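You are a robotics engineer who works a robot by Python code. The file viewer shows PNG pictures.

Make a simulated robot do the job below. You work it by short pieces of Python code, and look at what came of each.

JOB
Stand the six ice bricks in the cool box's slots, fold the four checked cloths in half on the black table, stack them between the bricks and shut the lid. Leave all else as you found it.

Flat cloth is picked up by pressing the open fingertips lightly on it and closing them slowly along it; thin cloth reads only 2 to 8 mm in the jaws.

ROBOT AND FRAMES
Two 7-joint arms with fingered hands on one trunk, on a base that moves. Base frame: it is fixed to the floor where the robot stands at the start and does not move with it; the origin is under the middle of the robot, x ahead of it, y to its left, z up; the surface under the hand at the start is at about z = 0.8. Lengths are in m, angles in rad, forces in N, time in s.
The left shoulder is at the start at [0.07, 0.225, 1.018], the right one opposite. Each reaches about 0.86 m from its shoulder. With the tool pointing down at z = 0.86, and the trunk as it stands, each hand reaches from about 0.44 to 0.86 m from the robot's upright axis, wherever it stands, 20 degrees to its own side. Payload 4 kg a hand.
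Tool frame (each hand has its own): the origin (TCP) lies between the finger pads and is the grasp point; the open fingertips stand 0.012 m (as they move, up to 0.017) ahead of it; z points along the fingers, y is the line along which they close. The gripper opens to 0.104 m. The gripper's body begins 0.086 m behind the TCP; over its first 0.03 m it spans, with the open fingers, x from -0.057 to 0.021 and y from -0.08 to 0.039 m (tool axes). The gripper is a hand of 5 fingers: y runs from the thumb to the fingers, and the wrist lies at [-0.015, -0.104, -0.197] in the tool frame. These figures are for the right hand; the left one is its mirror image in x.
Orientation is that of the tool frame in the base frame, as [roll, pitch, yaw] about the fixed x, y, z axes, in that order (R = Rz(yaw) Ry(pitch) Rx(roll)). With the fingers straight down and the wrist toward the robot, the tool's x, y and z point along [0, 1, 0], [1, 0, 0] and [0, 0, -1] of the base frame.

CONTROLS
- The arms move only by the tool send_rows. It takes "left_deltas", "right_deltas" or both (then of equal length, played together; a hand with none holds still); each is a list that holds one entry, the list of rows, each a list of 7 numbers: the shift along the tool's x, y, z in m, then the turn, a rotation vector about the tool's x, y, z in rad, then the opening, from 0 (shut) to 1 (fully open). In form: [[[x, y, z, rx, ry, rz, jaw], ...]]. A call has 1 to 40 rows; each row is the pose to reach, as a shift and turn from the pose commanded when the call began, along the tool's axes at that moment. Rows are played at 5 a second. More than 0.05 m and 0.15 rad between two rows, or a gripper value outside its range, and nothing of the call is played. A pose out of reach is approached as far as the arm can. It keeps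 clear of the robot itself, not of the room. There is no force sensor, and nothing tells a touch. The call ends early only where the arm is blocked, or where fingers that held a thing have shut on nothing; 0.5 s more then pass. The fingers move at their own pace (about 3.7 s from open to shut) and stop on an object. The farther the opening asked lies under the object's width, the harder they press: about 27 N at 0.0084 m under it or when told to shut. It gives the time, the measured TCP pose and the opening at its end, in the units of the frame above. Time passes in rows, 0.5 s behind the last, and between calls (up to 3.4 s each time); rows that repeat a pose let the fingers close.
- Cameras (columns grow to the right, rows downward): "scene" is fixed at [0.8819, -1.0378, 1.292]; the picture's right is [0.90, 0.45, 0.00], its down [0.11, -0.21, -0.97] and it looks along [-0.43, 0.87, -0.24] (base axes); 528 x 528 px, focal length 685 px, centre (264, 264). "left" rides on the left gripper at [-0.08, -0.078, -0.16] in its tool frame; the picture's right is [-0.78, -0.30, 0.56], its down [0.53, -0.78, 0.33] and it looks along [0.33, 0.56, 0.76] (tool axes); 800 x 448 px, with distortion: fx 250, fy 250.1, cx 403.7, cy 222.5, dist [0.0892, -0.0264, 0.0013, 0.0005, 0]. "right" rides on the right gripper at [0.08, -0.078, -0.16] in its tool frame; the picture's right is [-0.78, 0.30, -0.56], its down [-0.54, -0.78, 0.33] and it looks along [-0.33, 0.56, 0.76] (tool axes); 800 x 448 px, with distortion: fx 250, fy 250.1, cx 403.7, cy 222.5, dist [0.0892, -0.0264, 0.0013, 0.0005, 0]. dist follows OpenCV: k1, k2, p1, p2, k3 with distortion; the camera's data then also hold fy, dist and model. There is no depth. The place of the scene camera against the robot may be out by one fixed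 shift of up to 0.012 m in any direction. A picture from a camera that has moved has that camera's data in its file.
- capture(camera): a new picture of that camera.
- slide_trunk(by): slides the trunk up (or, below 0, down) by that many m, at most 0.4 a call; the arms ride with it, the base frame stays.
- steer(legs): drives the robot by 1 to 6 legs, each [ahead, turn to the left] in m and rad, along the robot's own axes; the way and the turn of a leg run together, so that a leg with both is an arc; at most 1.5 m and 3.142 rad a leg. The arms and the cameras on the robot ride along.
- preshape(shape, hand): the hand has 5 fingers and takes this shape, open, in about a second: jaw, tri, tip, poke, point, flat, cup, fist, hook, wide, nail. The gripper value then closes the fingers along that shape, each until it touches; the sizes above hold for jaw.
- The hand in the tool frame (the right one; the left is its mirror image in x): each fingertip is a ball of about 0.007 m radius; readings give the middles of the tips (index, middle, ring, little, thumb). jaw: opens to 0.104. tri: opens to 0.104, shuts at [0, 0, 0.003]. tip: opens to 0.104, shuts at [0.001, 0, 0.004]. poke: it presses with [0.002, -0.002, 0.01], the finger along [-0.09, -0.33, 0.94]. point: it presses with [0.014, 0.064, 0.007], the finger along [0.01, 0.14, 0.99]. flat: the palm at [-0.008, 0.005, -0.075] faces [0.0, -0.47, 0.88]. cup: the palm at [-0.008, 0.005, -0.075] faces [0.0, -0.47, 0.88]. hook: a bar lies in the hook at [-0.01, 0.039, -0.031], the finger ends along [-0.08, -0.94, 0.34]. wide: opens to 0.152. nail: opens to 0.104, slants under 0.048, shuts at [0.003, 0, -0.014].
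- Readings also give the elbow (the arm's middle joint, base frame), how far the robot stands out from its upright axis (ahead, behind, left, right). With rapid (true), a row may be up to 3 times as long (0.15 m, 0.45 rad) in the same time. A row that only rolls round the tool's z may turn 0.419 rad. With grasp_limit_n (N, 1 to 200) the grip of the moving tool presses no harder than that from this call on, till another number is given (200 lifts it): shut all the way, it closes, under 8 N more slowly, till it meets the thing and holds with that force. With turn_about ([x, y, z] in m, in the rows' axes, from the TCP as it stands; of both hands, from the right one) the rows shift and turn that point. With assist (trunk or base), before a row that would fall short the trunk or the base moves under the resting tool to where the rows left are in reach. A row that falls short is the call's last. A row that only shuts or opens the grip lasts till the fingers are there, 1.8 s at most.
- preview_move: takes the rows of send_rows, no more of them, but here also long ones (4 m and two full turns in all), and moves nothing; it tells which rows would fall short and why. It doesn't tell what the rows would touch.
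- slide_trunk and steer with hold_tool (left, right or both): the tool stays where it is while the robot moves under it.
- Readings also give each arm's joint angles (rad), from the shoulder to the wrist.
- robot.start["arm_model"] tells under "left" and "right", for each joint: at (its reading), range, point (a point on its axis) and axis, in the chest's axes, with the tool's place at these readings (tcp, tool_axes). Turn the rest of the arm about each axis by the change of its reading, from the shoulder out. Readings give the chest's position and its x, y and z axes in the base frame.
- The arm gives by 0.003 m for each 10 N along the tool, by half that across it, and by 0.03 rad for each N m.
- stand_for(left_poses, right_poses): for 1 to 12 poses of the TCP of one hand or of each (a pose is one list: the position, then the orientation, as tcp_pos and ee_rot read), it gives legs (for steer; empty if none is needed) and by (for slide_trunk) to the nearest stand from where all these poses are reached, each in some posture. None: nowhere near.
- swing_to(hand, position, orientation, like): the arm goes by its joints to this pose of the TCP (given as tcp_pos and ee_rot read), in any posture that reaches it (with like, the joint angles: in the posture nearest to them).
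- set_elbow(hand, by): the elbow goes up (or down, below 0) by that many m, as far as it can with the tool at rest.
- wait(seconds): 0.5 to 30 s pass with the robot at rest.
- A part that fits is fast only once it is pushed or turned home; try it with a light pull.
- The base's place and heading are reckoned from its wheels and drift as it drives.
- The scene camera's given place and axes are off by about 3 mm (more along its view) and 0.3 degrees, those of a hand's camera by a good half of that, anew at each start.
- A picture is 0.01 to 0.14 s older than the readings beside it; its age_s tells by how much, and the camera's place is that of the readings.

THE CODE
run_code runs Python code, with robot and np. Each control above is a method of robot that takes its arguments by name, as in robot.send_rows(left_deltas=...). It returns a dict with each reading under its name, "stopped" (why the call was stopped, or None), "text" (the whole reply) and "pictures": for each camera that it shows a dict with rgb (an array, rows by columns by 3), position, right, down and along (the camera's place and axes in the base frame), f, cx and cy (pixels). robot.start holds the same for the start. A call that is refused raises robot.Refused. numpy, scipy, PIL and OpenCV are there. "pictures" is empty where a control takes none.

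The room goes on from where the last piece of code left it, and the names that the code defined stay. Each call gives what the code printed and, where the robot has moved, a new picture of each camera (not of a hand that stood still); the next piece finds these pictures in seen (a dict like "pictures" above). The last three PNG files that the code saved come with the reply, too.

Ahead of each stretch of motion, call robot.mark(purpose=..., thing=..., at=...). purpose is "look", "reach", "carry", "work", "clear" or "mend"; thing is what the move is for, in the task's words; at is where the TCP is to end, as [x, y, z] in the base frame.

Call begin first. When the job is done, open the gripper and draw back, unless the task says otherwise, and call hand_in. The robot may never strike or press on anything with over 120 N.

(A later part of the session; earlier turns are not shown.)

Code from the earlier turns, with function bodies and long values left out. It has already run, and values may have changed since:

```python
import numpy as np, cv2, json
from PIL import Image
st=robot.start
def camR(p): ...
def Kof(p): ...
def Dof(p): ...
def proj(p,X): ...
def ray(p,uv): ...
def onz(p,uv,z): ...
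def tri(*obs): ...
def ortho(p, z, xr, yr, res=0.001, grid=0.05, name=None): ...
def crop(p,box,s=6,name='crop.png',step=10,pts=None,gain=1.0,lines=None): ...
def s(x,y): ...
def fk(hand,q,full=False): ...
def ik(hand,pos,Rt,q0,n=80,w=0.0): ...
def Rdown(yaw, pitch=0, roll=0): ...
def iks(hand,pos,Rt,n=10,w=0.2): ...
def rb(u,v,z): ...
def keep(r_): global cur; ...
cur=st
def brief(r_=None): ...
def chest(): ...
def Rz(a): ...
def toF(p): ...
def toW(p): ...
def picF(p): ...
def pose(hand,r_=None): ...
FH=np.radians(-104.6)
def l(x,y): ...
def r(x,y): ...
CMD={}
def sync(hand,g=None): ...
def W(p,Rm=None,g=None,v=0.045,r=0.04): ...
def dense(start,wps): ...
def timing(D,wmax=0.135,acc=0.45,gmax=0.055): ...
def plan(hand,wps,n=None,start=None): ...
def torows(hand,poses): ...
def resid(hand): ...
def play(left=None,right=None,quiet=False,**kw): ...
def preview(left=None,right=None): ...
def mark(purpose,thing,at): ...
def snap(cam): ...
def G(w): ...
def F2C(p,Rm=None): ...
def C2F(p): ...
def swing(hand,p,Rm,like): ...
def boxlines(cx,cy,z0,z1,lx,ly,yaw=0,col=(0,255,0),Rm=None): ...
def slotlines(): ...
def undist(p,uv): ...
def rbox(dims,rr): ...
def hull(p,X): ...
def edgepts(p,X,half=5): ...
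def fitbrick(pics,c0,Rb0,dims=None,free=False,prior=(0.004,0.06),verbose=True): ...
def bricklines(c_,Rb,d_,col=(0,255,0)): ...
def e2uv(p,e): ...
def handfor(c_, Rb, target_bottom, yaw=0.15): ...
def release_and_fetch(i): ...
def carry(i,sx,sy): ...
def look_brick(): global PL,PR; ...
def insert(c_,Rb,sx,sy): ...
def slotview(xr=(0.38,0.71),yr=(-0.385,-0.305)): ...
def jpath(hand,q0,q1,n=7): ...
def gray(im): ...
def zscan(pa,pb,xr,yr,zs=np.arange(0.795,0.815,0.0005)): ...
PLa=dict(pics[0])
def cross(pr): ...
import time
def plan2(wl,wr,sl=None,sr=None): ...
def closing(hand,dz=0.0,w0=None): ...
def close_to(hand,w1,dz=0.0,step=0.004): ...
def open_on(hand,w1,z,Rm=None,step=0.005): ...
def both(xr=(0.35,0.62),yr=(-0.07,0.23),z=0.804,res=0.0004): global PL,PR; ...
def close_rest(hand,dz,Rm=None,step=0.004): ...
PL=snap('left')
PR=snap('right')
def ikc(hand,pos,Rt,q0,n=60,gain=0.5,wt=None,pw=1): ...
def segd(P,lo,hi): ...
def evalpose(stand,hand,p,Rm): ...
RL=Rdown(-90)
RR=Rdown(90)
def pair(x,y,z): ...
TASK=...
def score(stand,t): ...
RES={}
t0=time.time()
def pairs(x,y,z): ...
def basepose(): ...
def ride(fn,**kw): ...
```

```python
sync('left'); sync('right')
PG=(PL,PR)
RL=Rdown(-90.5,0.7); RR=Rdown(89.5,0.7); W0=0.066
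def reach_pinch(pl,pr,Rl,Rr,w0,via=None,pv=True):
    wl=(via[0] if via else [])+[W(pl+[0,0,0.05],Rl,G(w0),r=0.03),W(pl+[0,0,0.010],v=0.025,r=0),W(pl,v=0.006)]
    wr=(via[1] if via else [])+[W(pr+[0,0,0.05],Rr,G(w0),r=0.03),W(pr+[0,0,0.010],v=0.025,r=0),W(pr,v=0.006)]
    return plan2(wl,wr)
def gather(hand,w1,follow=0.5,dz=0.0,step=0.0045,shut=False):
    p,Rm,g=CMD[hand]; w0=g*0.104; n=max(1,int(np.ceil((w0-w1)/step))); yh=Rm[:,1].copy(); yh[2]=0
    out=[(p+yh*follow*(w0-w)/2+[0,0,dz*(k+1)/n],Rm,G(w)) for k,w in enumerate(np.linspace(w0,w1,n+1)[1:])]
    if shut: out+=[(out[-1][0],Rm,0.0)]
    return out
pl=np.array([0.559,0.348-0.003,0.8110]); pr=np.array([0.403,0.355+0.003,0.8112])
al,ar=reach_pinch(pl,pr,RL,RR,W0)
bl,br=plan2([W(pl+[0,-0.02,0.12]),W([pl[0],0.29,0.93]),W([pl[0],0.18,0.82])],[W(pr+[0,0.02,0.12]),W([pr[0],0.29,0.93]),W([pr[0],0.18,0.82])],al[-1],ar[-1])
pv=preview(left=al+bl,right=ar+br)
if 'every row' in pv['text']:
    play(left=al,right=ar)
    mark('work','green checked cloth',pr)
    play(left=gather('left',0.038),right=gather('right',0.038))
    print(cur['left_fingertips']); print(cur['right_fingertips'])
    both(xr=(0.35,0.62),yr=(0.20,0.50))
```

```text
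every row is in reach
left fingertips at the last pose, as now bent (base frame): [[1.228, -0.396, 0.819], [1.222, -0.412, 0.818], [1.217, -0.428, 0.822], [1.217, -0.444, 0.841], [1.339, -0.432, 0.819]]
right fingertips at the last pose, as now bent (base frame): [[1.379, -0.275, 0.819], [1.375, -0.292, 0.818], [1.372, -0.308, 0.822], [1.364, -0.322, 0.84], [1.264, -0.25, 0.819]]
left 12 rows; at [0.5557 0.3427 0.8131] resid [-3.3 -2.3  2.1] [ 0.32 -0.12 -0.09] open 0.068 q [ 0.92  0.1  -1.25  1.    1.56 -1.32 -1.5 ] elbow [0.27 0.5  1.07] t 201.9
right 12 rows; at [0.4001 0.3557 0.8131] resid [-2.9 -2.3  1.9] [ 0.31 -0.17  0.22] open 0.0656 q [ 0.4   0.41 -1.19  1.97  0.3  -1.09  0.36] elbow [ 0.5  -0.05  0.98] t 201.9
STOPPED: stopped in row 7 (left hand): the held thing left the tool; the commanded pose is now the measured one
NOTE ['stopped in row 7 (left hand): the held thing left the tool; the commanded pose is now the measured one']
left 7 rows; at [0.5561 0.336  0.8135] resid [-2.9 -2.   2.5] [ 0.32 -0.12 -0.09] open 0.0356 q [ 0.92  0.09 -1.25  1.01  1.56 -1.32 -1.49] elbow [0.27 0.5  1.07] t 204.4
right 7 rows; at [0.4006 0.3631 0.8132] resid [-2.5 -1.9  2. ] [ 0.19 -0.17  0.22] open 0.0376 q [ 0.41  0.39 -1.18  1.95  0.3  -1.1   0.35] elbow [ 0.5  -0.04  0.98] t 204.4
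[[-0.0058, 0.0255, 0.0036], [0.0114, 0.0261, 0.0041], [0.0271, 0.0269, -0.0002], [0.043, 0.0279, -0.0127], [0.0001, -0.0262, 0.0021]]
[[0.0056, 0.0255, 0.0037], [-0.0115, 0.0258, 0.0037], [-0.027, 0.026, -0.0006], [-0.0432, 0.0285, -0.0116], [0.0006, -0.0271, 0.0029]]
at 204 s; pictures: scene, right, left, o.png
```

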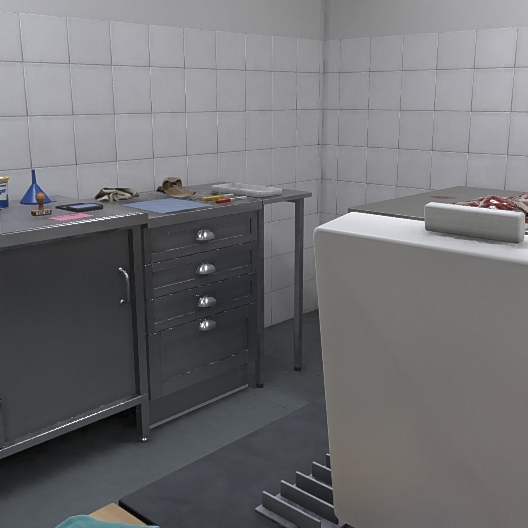

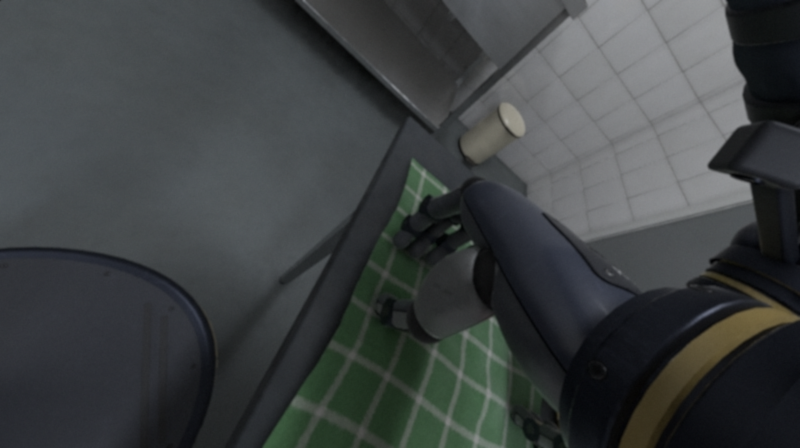

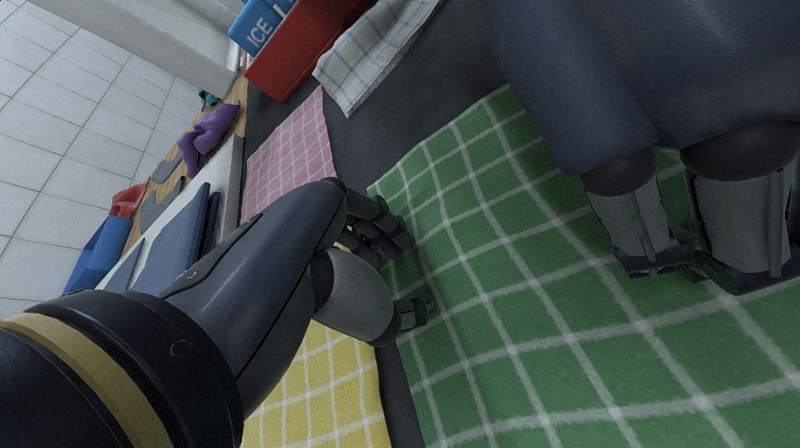

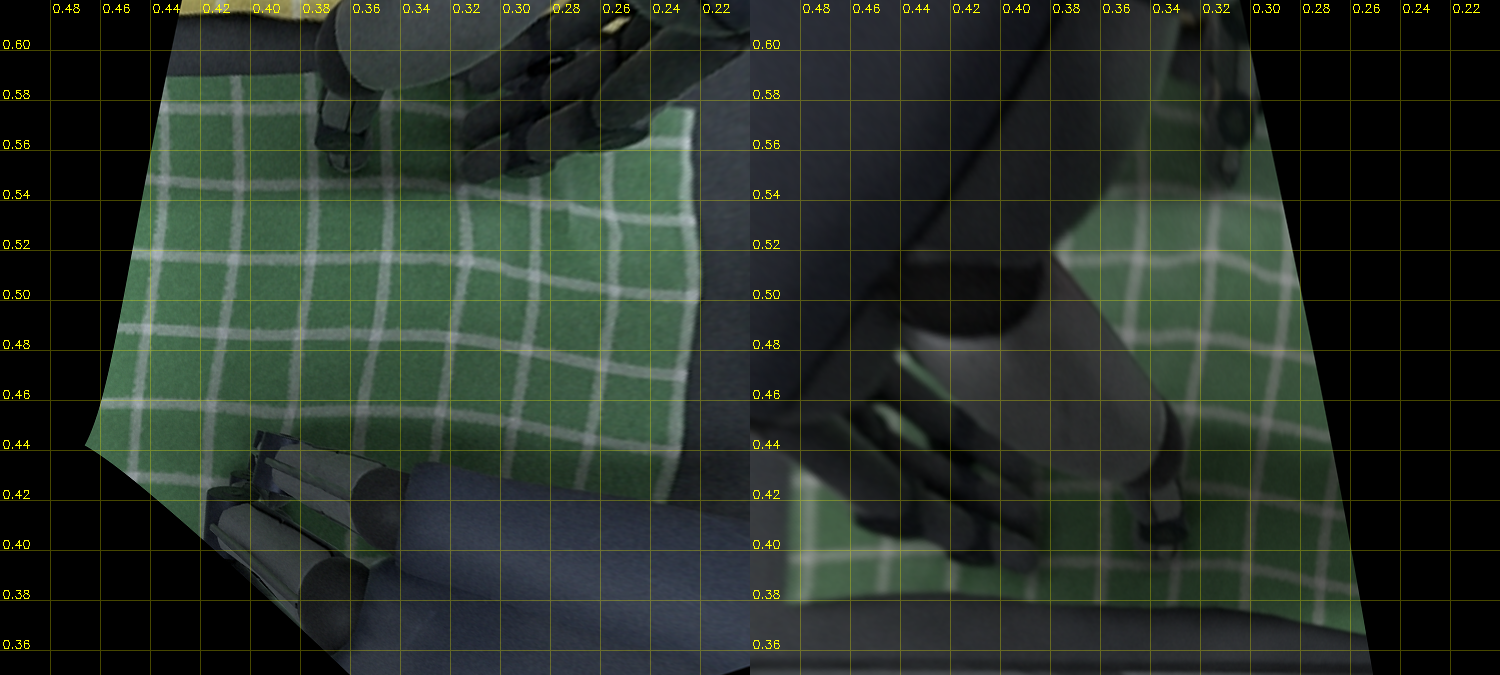

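```python
sync('left',G(0.036)); sync('right',G(0.038))
mark('mend','green checked cloth',pr)
RL=Rdown(-92,0.7); RR=Rdown(88,0.7); W0=0.086
pl=np.array([0.557,0.3455-0.003,0.8100]); pr=np.array([0.403,0.359+0.003,0.8100])
al,ar=plan2([W(CMD['left'][0]+[0,0,0.008],v=0.01,r=0.003),W(pl+[0,0,0.010],RL,G(W0),r=0),W(pl+[0,0,0.008],r=0)],[W(CMD['right'][0]+[0,0,0.008],v=0.01,r=0.003),W(pr+[0,0,0.010],RR,G(W0),r=0),W(pr+[0,0,0.008],r=0)])
play(left=al,right=ar)
def rebase(hand):
    # in free air: take the true commanded pose to be the measured one
    p,Rm=pose(hand); d_=p-CMD[hand][0]
    if np.abs(d_).max()>0.0009: CMD[hand][0]=p+[0,0,0.0002]
rebase('left'); rebase('right')
al,ar=plan2([W(pl,v=0.005)],[W(pr,v=0.005)])
play(left=al,right=ar)
mark('work','green checked cloth',pr)
play(left=gather('left',0.058),right=gather('right',0.058))
print(cur['left_fingertips']); print(cur['right_fingertips'])
both(xr=(0.35,0.62),yr=(0.20,0.50))
```

```text
left 11 rows; at [0.5572 0.3424 0.8179] resid [ 0.2 -0.1 -0.1] [ 0.2  -0.12 -0.08] open 0.0864 q [ 0.94  0.09 -1.24  0.99  1.56 -1.35 -1.52] elbow [0.27 0.5  1.07] t 207.0
right 11 rows; at [0.4024 0.362  0.818 ] resid [-0.6  0.  -0. ] [ 0.3  -0.24  0.23] open 0.086 q [ 0.4   0.39 -1.18  1.96  0.29 -1.12  0.38] elbow [ 0.5  -0.04  0.98] t 207.0
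left 2 rows; at [0.5576 0.3422 0.8118] resid [ 0.6 -0.3  1.8] [ 0.08 -0.23 -0.08] open 0.0864 q [ 0.93  0.08 -1.24  0.97  1.56 -1.34 -1.54] elbow [0.28 0.49 1.07] t 207.9
right 2 rows; at [0.403  0.3623 0.8119] resid [-0.   0.3  1.9] [ 0.18 -0.29  0.17] open 0.086 q [ 0.39  0.39 -1.18  1.95  0.29 -1.1   0.37] elbow [ 0.5  -0.04  0.98] t 207.9
left 7 rows; at [0.5572 0.3345 0.8118] resid [ 0.4 -1.   1.8] [ 0.09 -0.   -0.08] open 0.0576 q [ 0.92  0.07 -1.24  0.98  1.56 -1.34 -1.52] elbow [0.28 0.49 1.07] t 209.8
right 7 rows; at [0.4029 0.3708 0.8128] resid [-0.3  1.8  2.8] [ 0.42 -0.19  0.28] open 0.0552 q [ 0.41  0.36 -1.18  1.92  0.29 -1.1   0.37] elbow [ 0.5  -0.04  0.98] t 209.8
[[-0.0058, 0.0361, 0.004], [0.0112, 0.0357, 0.0022], [0.0269, 0.0364, 0.0011], [0.0423, 0.0388, -0.0115], [-0.0001, -0.0378, 0.0031]]
[[0.006, 0.0363, 0.0044], [-0.0115, 0.0363, 0.0041], [-0.0272, 0.0368, 0.0017], [-0.0428, 0.0382, -0.0127], [0.0003, -0.033, 0.0037]]
at 210 s; pictures: scene, right, left, o.png
```

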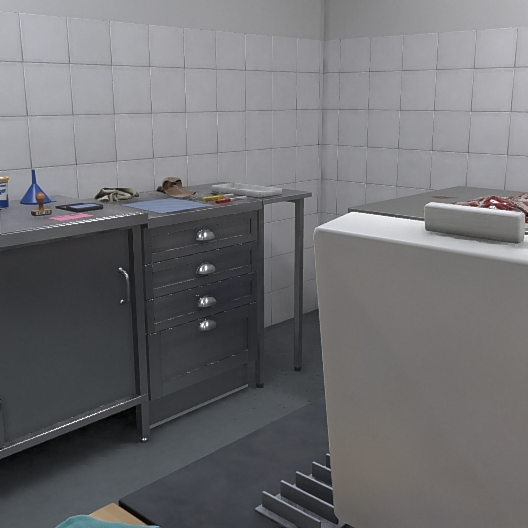

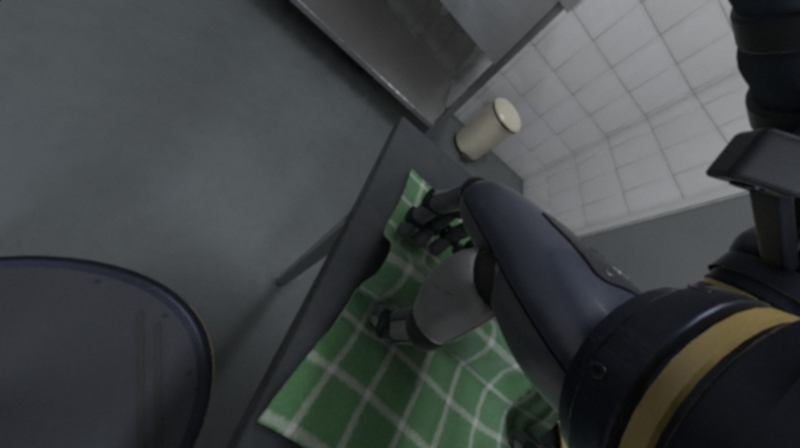

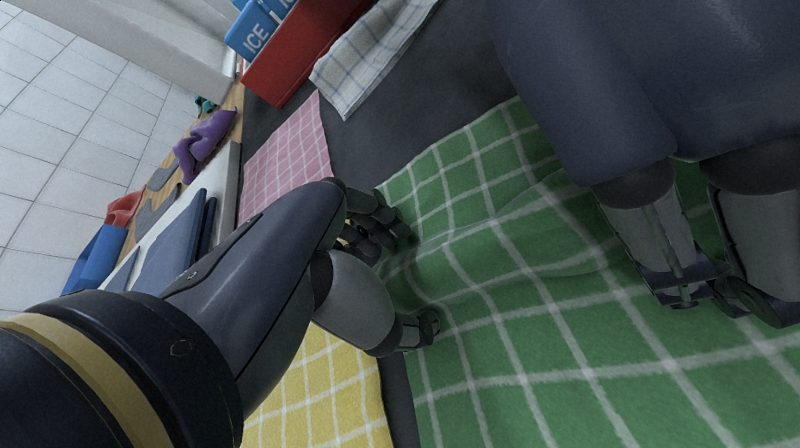

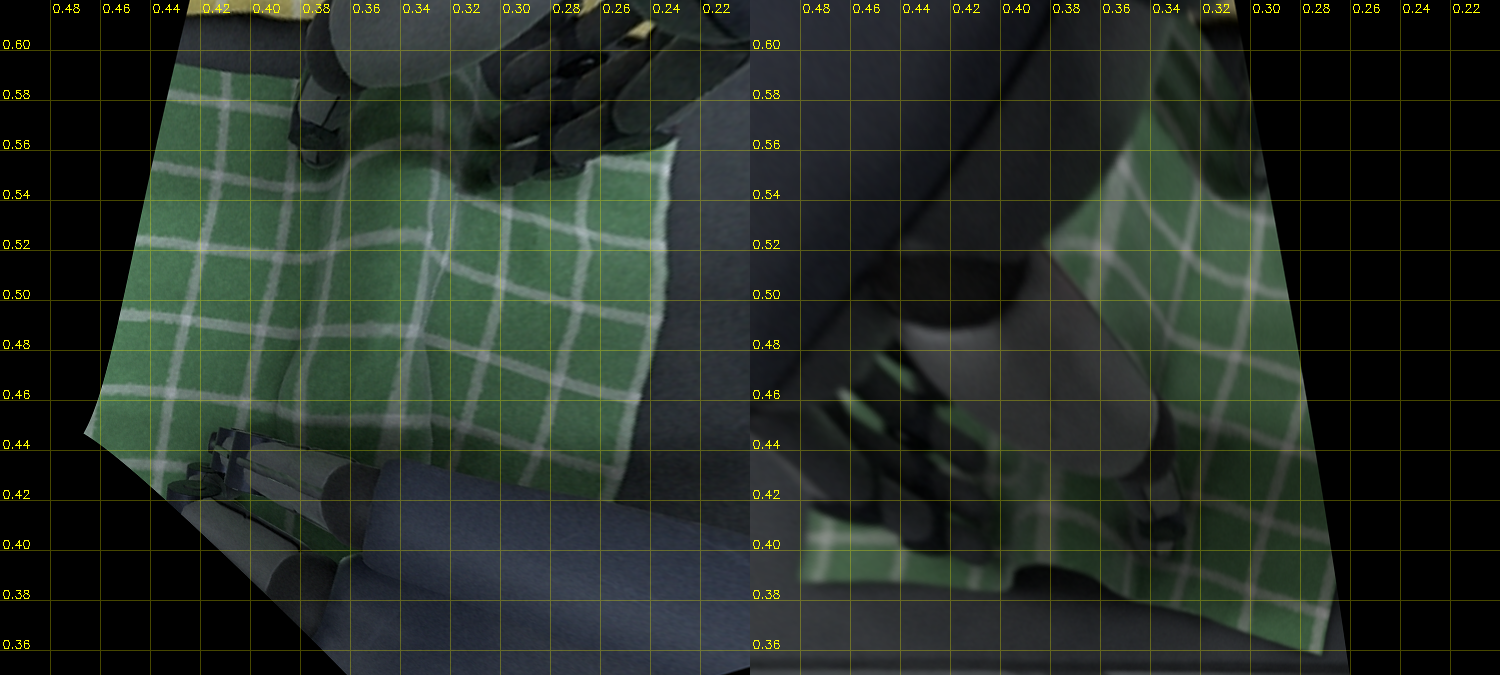

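```python
play(left=gather('left',0.013,0.3,0.001,shut=True),right=gather('right',0.013,0.3,0.0014,shut=True))
print(cur['left_fingertips']); print(cur['right_fingertips'])
both(xr=(0.35,0.62),yr=(0.20,0.50))
```

```text
left 11 rows; at [0.5566 0.3285 0.8115] resid [ 0.  -0.3  0.5] [-0.02  0.12 -0.08] open 0.01 q [ 0.92  0.06 -1.24  0.99  1.55 -1.33 -1.51] elbow [0.28 0.49 1.07] t 215.6
right 11 rows; at [0.4038 0.3755 0.8116] resid [ 0.3 -0.2  0.2] [ 0.3  -0.24  0.17] open 0.0128 q [ 0.41  0.35 -1.18  1.91  0.29 -1.1   0.36] elbow [ 0.5  -0.03  0.98] t 215.6
[[-0.0054, 0.0107, 0.0025], [0.011, 0.01, 0.0033], [0.0279, 0.0086, 0.0005], [0.0428, 0.0099, -0.0124], [-0.0012, -0.0028, 0.0005]]
[[0.0058, 0.0115, 0.0031], [-0.0115, 0.0121, 0.0025], [-0.0271, 0.0111, -0.0002], [-0.0418, 0.013, -0.0117], [0.0008, -0.0016, -0.0018]]
at 216 s; pictures: scene, right, left, o.png
```

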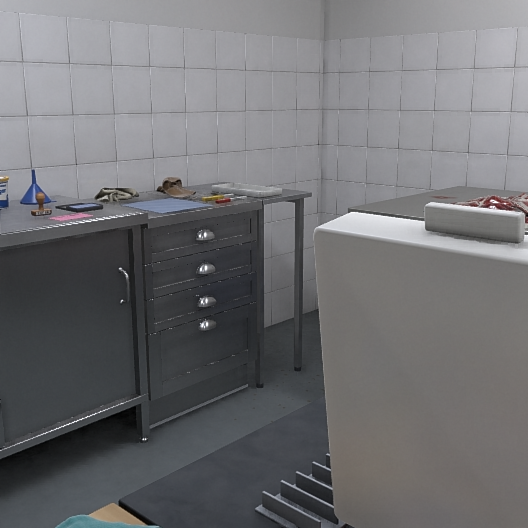

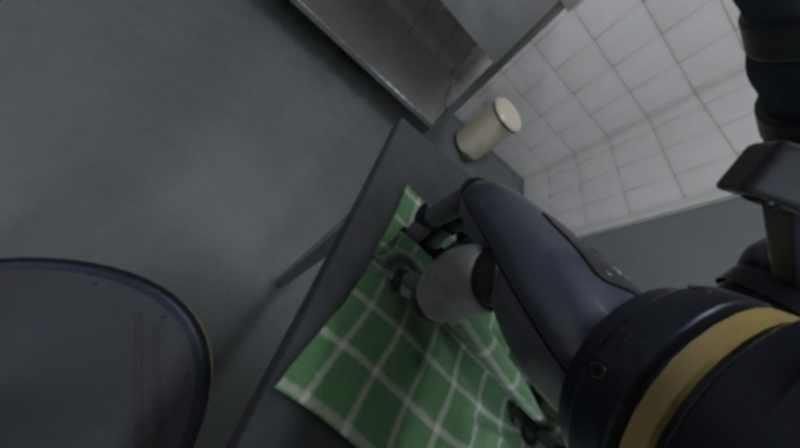

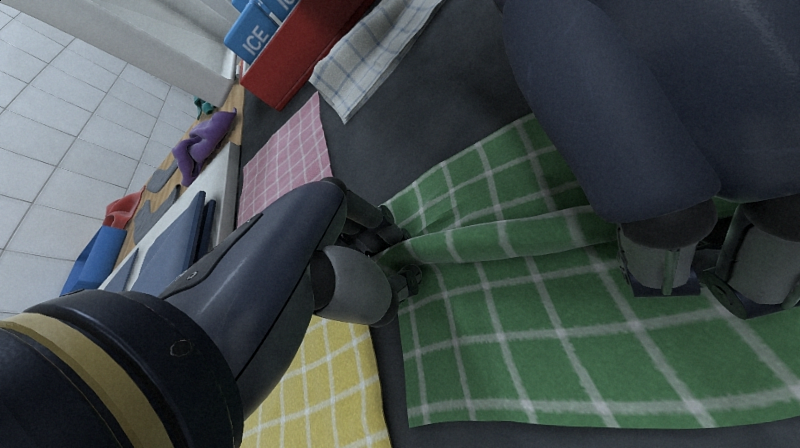

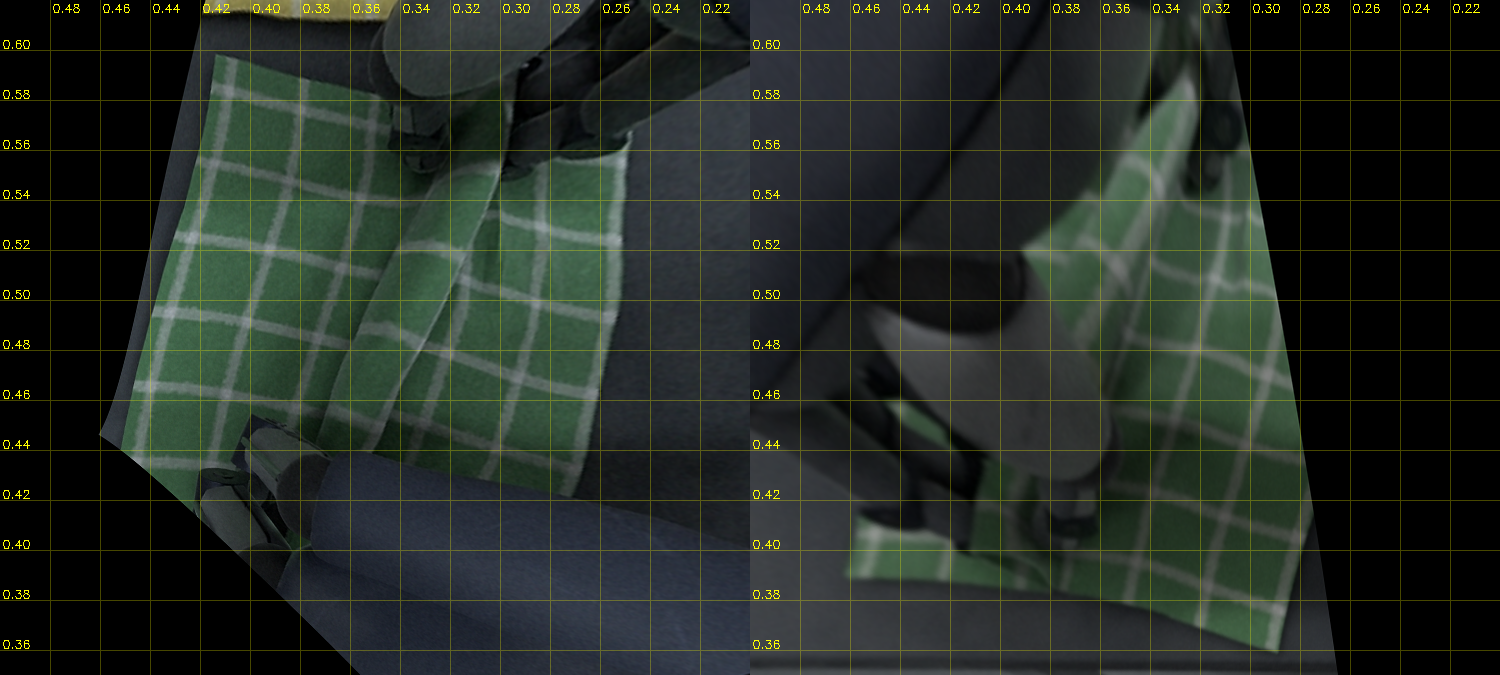

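```python
c,h=basepose(); stand=(c[0],c[1],h,c[2])
print(evalpose(stand,'right',CMD['right'][0],CMD['right'][1]),toF(cur['right_elbow']))
for y in(0.16,0.19,0.22,0.25):
    print(y,evalpose(stand,'right',(0.40,y,0.823),Rdown(90)))
    print('    later',[np.round(evalpose(s_,h_,p_,R_)[0],2) for s_ in((0.23,0.17,-30,1.26),(0.23,0.17,-20,1.26)) for h_,p_,R_ in pair(0.40,y-0.012,0.81)])
```

```text
(np.float64(1.0177054035752422), (array([ 0.38,  0.34, -1.14,  1.91,  0.29, -1.12,  0.33]), np.float64(0.041), np.float64(0.138), array([ 0.49, -0.03,  0.97]))) [ 0.4953 -0.0316  0.976 ]
0.16 (np.float64(0.4754116821867793), (array([-0.06,  0.97, -0.99,  2.39,  0.21, -0.88,  0.34]), np.float64(0.073), np.float64(0.079), array([ 0.49, -0.24,  1.06])))
    later [np.float64(1.09), np.float64(1.15), np.float64(0.91), np.float64(1.5)]
0.19 (np.float64(0.6309367103499444), (array([ 0.03,  0.87, -1.02,  2.36,  0.24, -0.96,  0.32]), np.float64(0.063), np.float64(0.083), array([ 0.49, -0.22,  1.04])))
    later [np.float64(1.13), np.float64(1.07), np.float64(0.85), np.float64(1.4)]
0.22 (np.float64(0.8248560601722978), (array([ 0.11,  0.77, -1.06,  2.31,  0.26, -1.02,  0.32]), np.float64(0.048), np.float64(0.088), array([ 0.49, -0.19,  1.02])))
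    later [np.float64(1.08), np.float64(1.02), np.float64(0.67), np.float64(1.32)]
0.25 (np.float64(0.8281927476158342), (array([ 0.18,  0.68, -1.08,  2.25,  0.28, -1.07,  0.32]), np.float64(0.033), np.float64(0.096), array([ 0.49, -0.15,  1.  ])))
    later [np.float64(1.19), np.float64(1.02), np.float64(0.59), np.float64(1.29)]
at 216 s; pictures: none, as the robot has not moved
```

```python
RL=Rdown(-90); RR=Rdown(90)
def lift_lay(xn,sep,yend,ytop=None,zend=0.824):
    out=[]
    ytop=yend+0.115 if ytop is None else ytop
    for hand,x,Rm in(('left',xn+sep,RL),('right',xn,RR)):
        p=CMD[hand][0]
        out.append([W([(p[0]+x)/2,p[1]*0.7+0.3*(CMD['left'][0][1]+CMD['right'][0][1])/2,0.87],v=0.02,r=0.02),W([x,ytop+0.005,0.935],Rm,v=0.02,r=0.012),W([x,yend+0.10,0.905],v=0.014,r=0.02),W([x,yend+0.02,0.835],v=0.014,r=0.015),W([x,yend,zend],v=0.012)])
    return plan2(*out)
al,ar=lift_lay(0.400,0.161,0.20,0.335)
pv=preview(left=al,right=ar)
if 'every row' in pv['text']:
    play(left=al,right=ar)
    both(xr=(0.35,0.62),yr=(0.08,0.38),z=0.805)
```

```text
every row is in reach
left fingertips at the last pose, as now bent (base frame): [[1.293, -0.418, 0.821], [1.29, -0.435, 0.821], [1.288, -0.452, 0.823], [1.282, -0.466, 0.836], [1.306, -0.427, 0.824]]
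right fingertips at the last pose, as now bent (base frame): [[1.356, -0.268, 0.821], [1.352, -0.285, 0.822], [1.347, -0.3, 0.824], [1.345, -0.315, 0.836], [1.341, -0.27, 0.825]]
left 20 rows; at [0.5608 0.2    0.8239] resid [-0.2  0.  -0.1] [ 0.09 -0.11 -0.19] open 0.0056 q [ 0.96 -0.08 -1.46  1.1   1.55 -1.13 -1.2 ] elbow [0.31 0.45 1.08] t 220.1
right 20 rows; at [0.3996 0.1997 0.8238] resid [-0.4 -0.3 -0.2] [0.21 0.11 0.17] open 0.008 q [ 0.14  0.87 -1.14  2.34  0.23 -0.96  0.4 ] elbow [ 0.51 -0.2   1.04] t 220.1
at 220 s; pictures: scene, right, left, o.png
```

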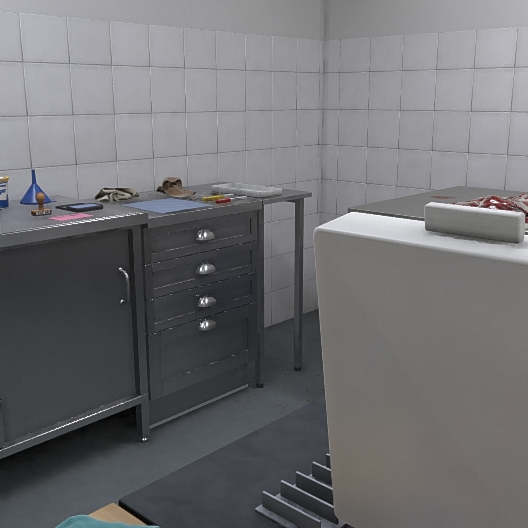

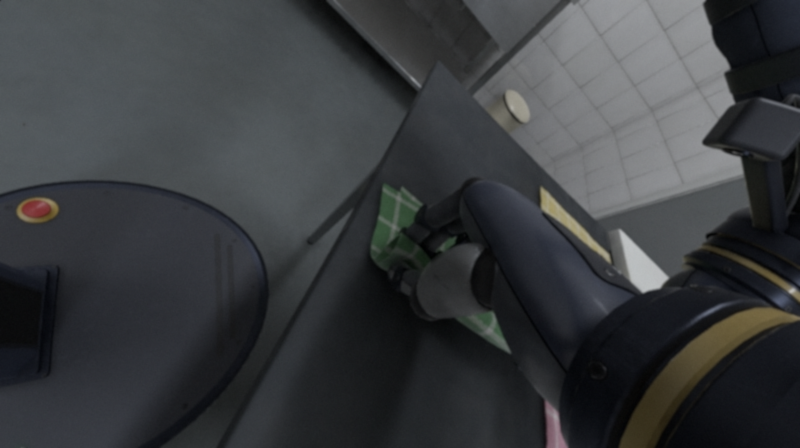

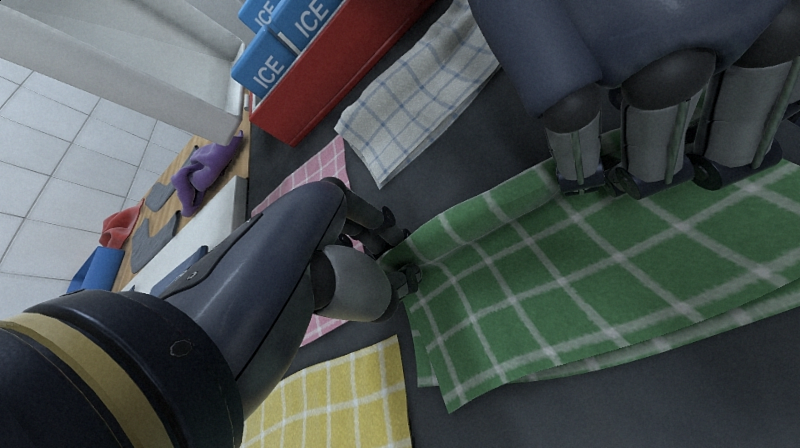

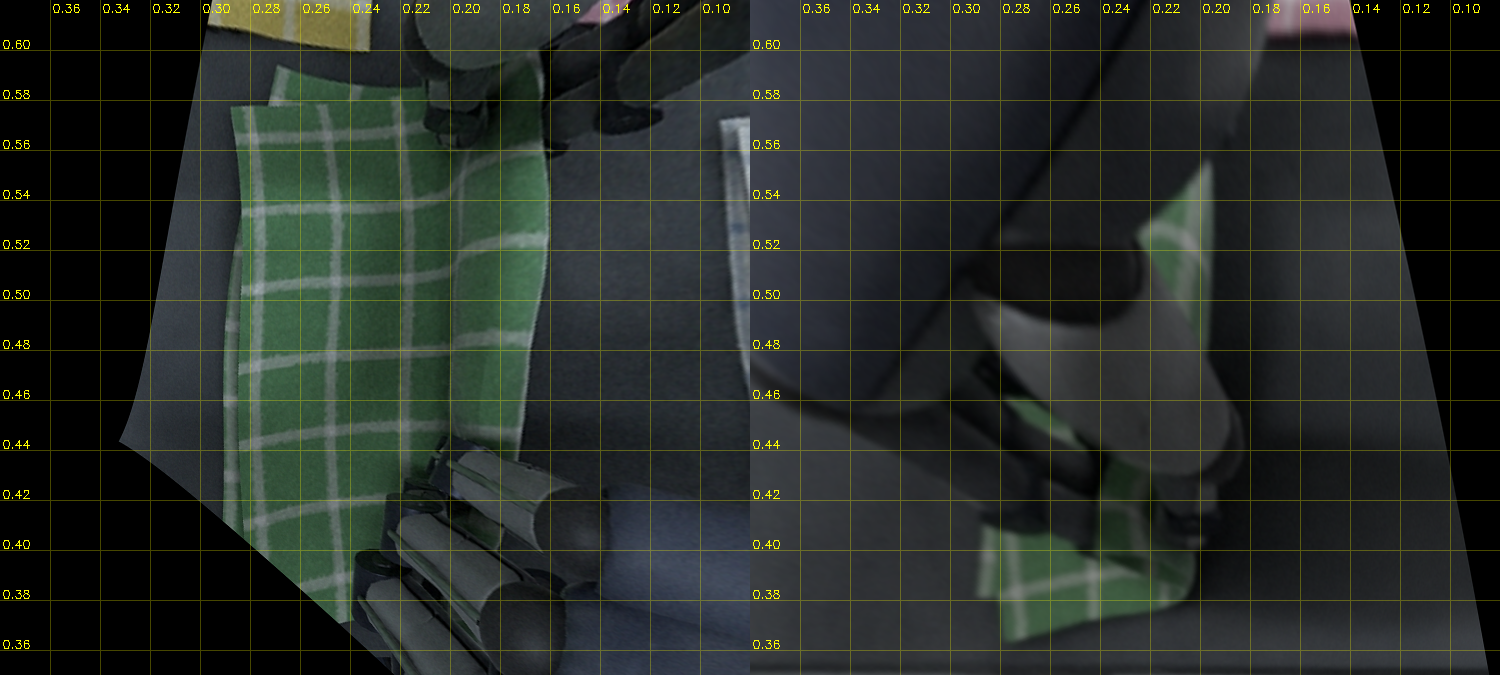

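```python
def release_stroke(dl,dr,w=0.056,zp=0.8116,brush=0.045,zb=0.824):
    out=[]
    for hand,d_,pit in(('left',dl,1.8),('right',dr,-1.0)):
        p,Rm,g=CMD[hand]; yaw=np.degrees(np.arctan2(Rm[1,1],Rm[0,1])); Rp=Rdown(yaw,pit)
        q=np.array([p[0],p[1],zp]); e=q+[d_[0],d_[1],0]
        ws=[W(p+[0,0,0.001],Rp,G(w),r=0)]
        if dl!=(0,0) or dr!=(0,0): ws+=[W(q,v=0.006,r=0),W(e,v=0.006,r=0)]
        ws+=[W([e[0],e[1]-0.004,zb],v=0.012,r=0.004),W([e[0],e[1]-brush,zb+0.002],v=0.016,r=0.01),W([e[0],e[1]-brush-0.005,0.90],Rdown(yaw),v=0.035)]
        out.append(ws)
    return plan2(*out)
al,ar=release_stroke((0.013,-0.016),(0.014,0.006))
pv=preview(left=al,right=ar)
if 'every row' in pv['text']:
    play(left=al,right=ar)
    both(xr=(0.35,0.62),yr=(0.08,0.38),z=0.805)
```

```text
right hand would fall short: row 22, 23, 24 (row 22: joint 4 at its end (1 is at the shoulder); short by 0.003 m and 0.0 rad; the last pose is in reach with the trunk moved by 0.05 m; with assist the robot looks for a place from which the rows are in reach)
left fingertips at the last pose, as now bent (base frame): [[1.226, -0.413, 0.896], [1.225, -0.431, 0.898], [1.224, -0.448, 0.899], [1.218, -0.463, 0.912], [1.239, -0.422, 0.9]]
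right fingertips at the last pose, as now bent (base frame): [[1.31, -0.271, 0.896], [1.304, -0.286, 0.898], [1.297, -0.301, 0.9], [1.295, -0.317, 0.912], [1.296, -0.272, 0.9]]
at 220 s; pictures: scene
```

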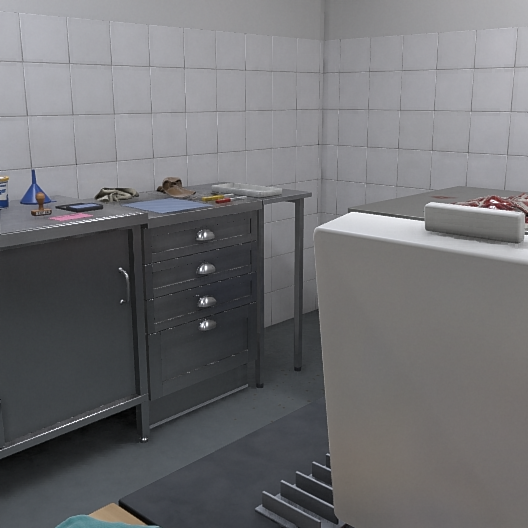

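```python
def release_stroke(dl,dr,ends,w=0.056,zp=0.8116,brush=0.045,zb=0.824,gend=None):
    out=[]
    for hand,d_,pit,en in(('left',dl,1.8,ends[0]),('right',dr,-1.0,ends[1])):
        p,Rm,g=CMD[hand]; yaw=np.degrees(np.arctan2(Rm[1,1],Rm[0,1])); Rp=Rdown(yaw,pit)
        q=np.array([p[0],p[1],zp]); e=q+[d_[0],d_[1],0]
        ws=[W(p+[0,0,0.001],Rp,G(w),r=0)]
        if dl!=(0,0) or dr!=(0,0): ws+=[W(q,v=0.006,r=0),W(e,v=0.006,r=0),W([e[0],e[1]-0.004,zb],v=0.012,r=0.004)]
        ws+=[W([e[0],e[1]-brush,zb+0.002],v=0.016,r=0.01),W([e[0]+0.005,e[1]-brush,zb+0.04],v=0.03,r=0.02),W(en[0],en[1],gend)]
        out.append(ws)
    return plan2(*out)
al,ar=release_stroke((0.013,-0.016),(0.014,0.006),(([0.61,0.33,0.96],Rdown(-70)),([0.47,0.25,0.96],Rdown(108))),gend=G(0.086))
pv=preview(left=al,right=ar)
if 'every row' in pv['text']:
    mark('clear','green checked cloth',[0.47,0.25,0.96])
    play(left=al,right=ar)
    both(xr=(0.35,0.62),yr=(0.08,0.38),z=0.805)
```

```text
every row is in reach
left fingertips at the last pose, as now bent (base frame): [[1.404, -0.501, 0.956], [1.409, -0.519, 0.958], [1.413, -0.534, 0.959], [1.413, -0.551, 0.972], [1.419, -0.505, 0.96]]
right fingertips at the last pose, as now bent (base frame): [[1.385, -0.344, 0.956], [1.384, -0.362, 0.958], [1.382, -0.378, 0.96], [1.385, -0.394, 0.972], [1.373, -0.35, 0.96]]
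left 28 rows; at [0.6101 0.33   0.9602] resid [0.1 0.  0.2] [-0.23  0.04  0.09] open 0.0864 q [ 1.24  0.15 -1.38  1.23  1.72 -1.16 -0.92] elbow [0.3  0.54 1.16] t 226.0
right 28 rows; at [0.4699 0.2501 0.96  ] resid [-0.1  0.1  0. ] [-0.12  0.08 -0.18] open 0.086 q [ 0.69  0.88 -1.01  2.35  1.06 -1.16  0.01] elbow [ 0.6  -0.14  1.1 ] t 226.0
at 226 s; pictures: scene, right, left, o.png
```

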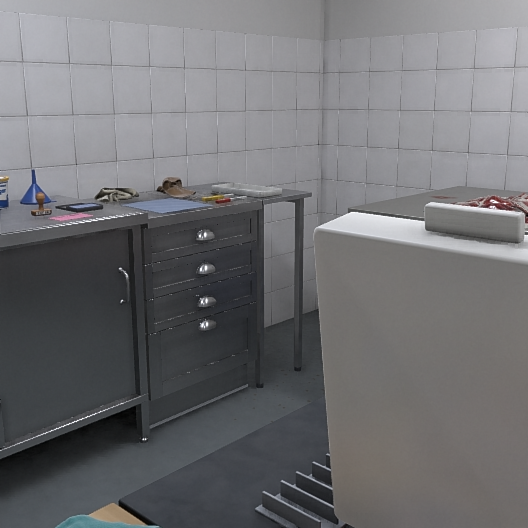

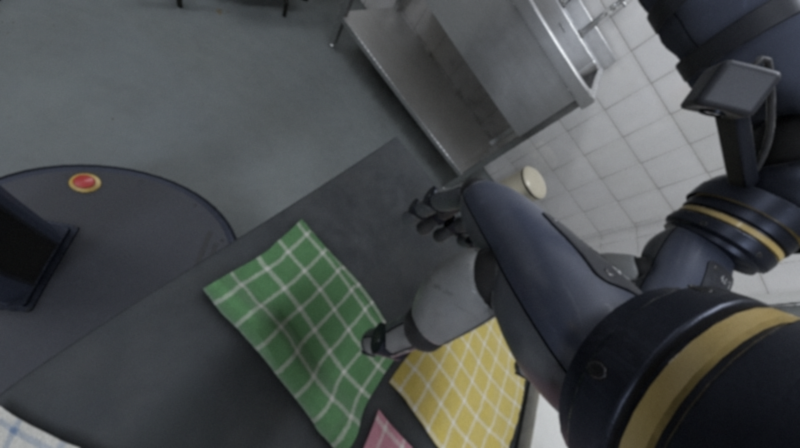

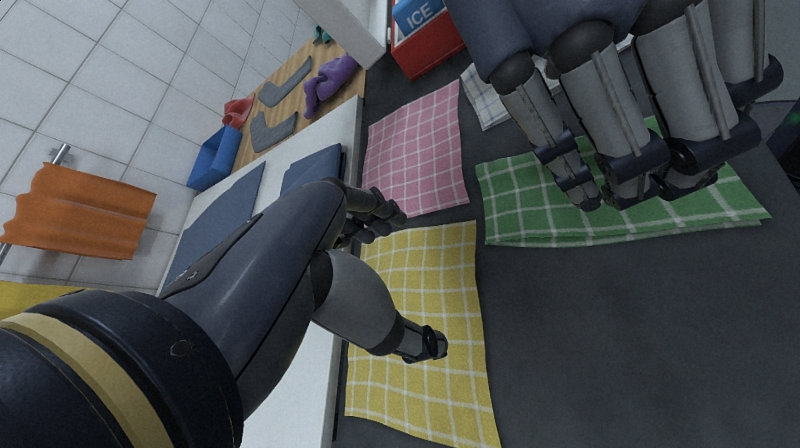

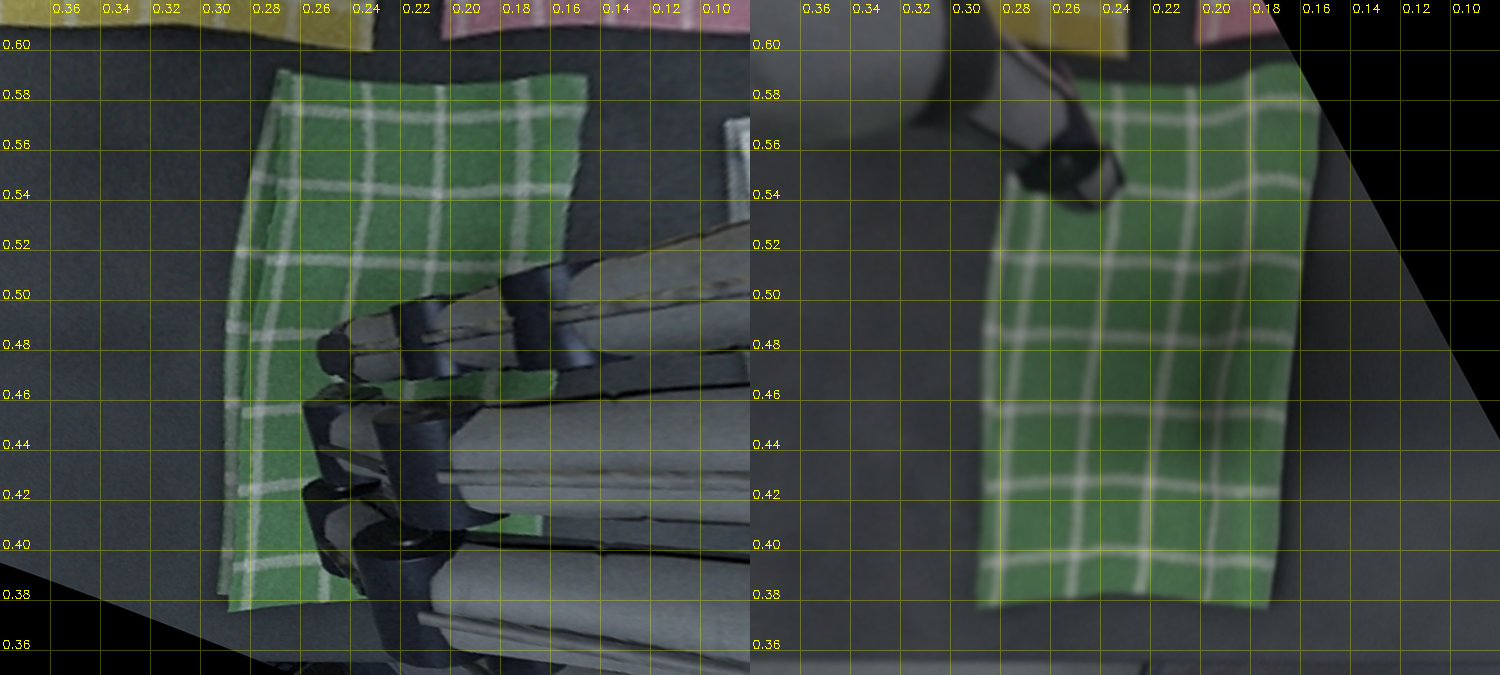

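```python
TASK['Gget']=pair(0.405,0.18,0.81)
sc={t:round(float(score((0.249,0.152,-3,1.262),t)),2) for t in('Pfold','Yfold')}; print(sc,{t:round(float(score((0.249,0.152,-30,1.262),t)),2) for t in('box','Pget','Yget','Wget','Gget')})
assert min(sc.values())>0.5
mark('reach','pink checked cloth',[0.63,0.082,0.81])
ride(robot.steer,legs=[[0.03,0],[0.085,np.radians(-39.5)]])
print(pose('left')[0],pose('right')[0],toF(cur['right_elbow']))
both(xr=(0.33,0.85),yr=(-0.14,0.56),z=0.804,res=0.0008)
```

```text
{'Pfold': 0.56, 'Yfold': 1.1} {'box': 0.73, 'Pget': 0.38, 'Yget': 0.96, 'Wget': 0.98, 'Gget': 0.84}
base [0.2458 0.1493 1.2626] -1.7 [] [(array([-0.1,  0.2,  0.2]), array([-0.05,  0.14,  0.08])), (array([-0.3,  0.2, -0.2]), array([-0.05,  0.14, -0.31]))] 229.1
[0.7526 0.035  0.9602] [0.5928 0.0587 0.9598] [ 0.4517 -0.324   1.096 ]
at 229 s; pictures: scene, right, left, o.png
```

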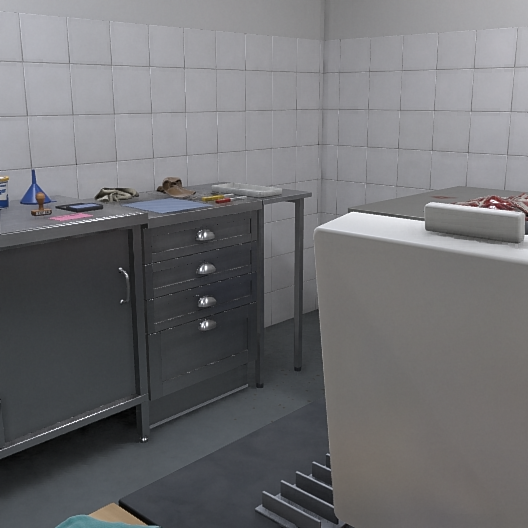

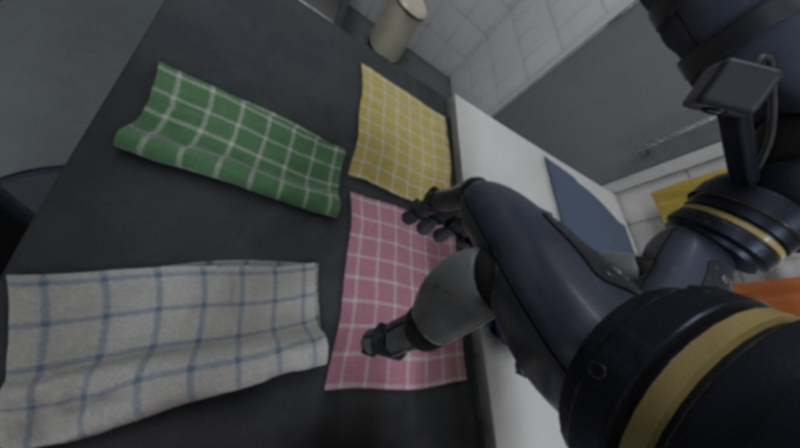

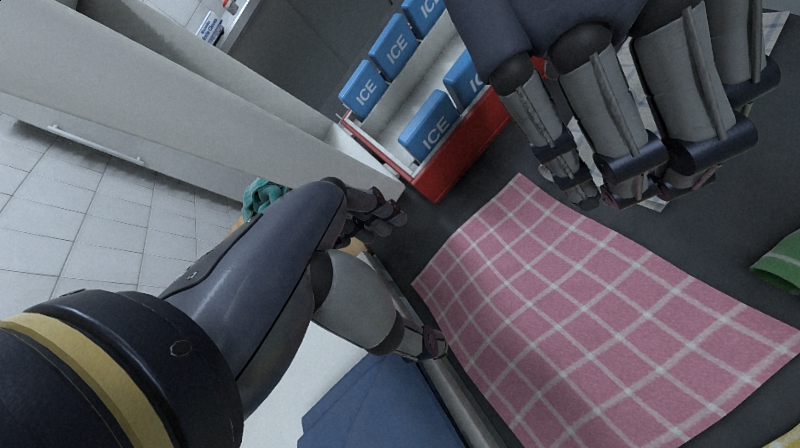

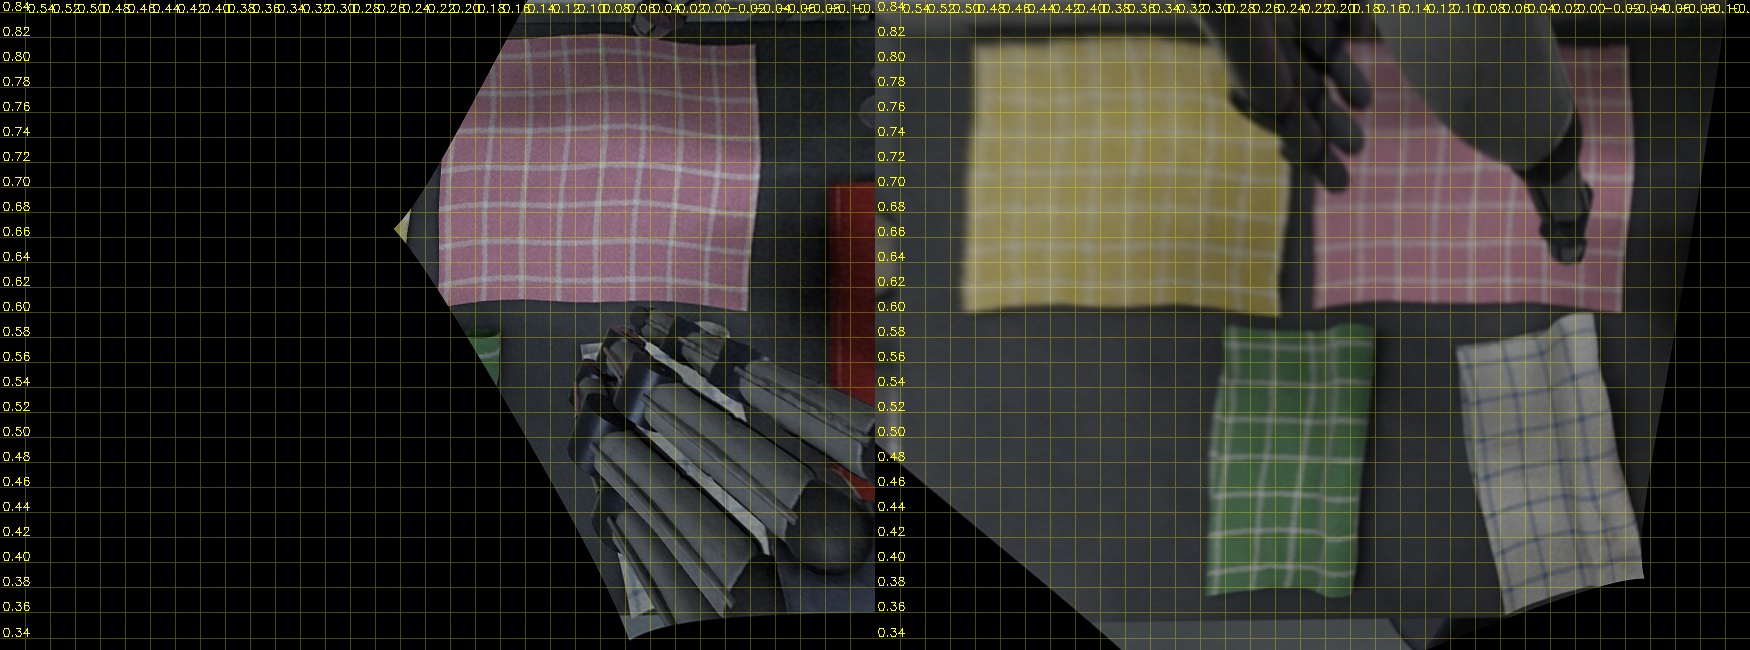

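```python
PP=(PL,PR)
print(PL['position'],PLa['position'],PR['position'],PG[0]['position'])
ims=[ortho(P_,0.82,(0.78,0.90),(0.02,0.30),0.0004,0.01) for P_ in(PL,PLa,PR,PG[0])]
Image.fromarray(np.vstack([np.hstack(ims[:2]),np.hstack(ims[2:])])).save('o.png')
```

```text
[0.7005 0.1338 1.1204] [0.3917 0.1251 1.1604] [0.4913 0.0143 1.1202] [0.4349 0.5308 1.2234]
at 229 s; pictures: o.png
```

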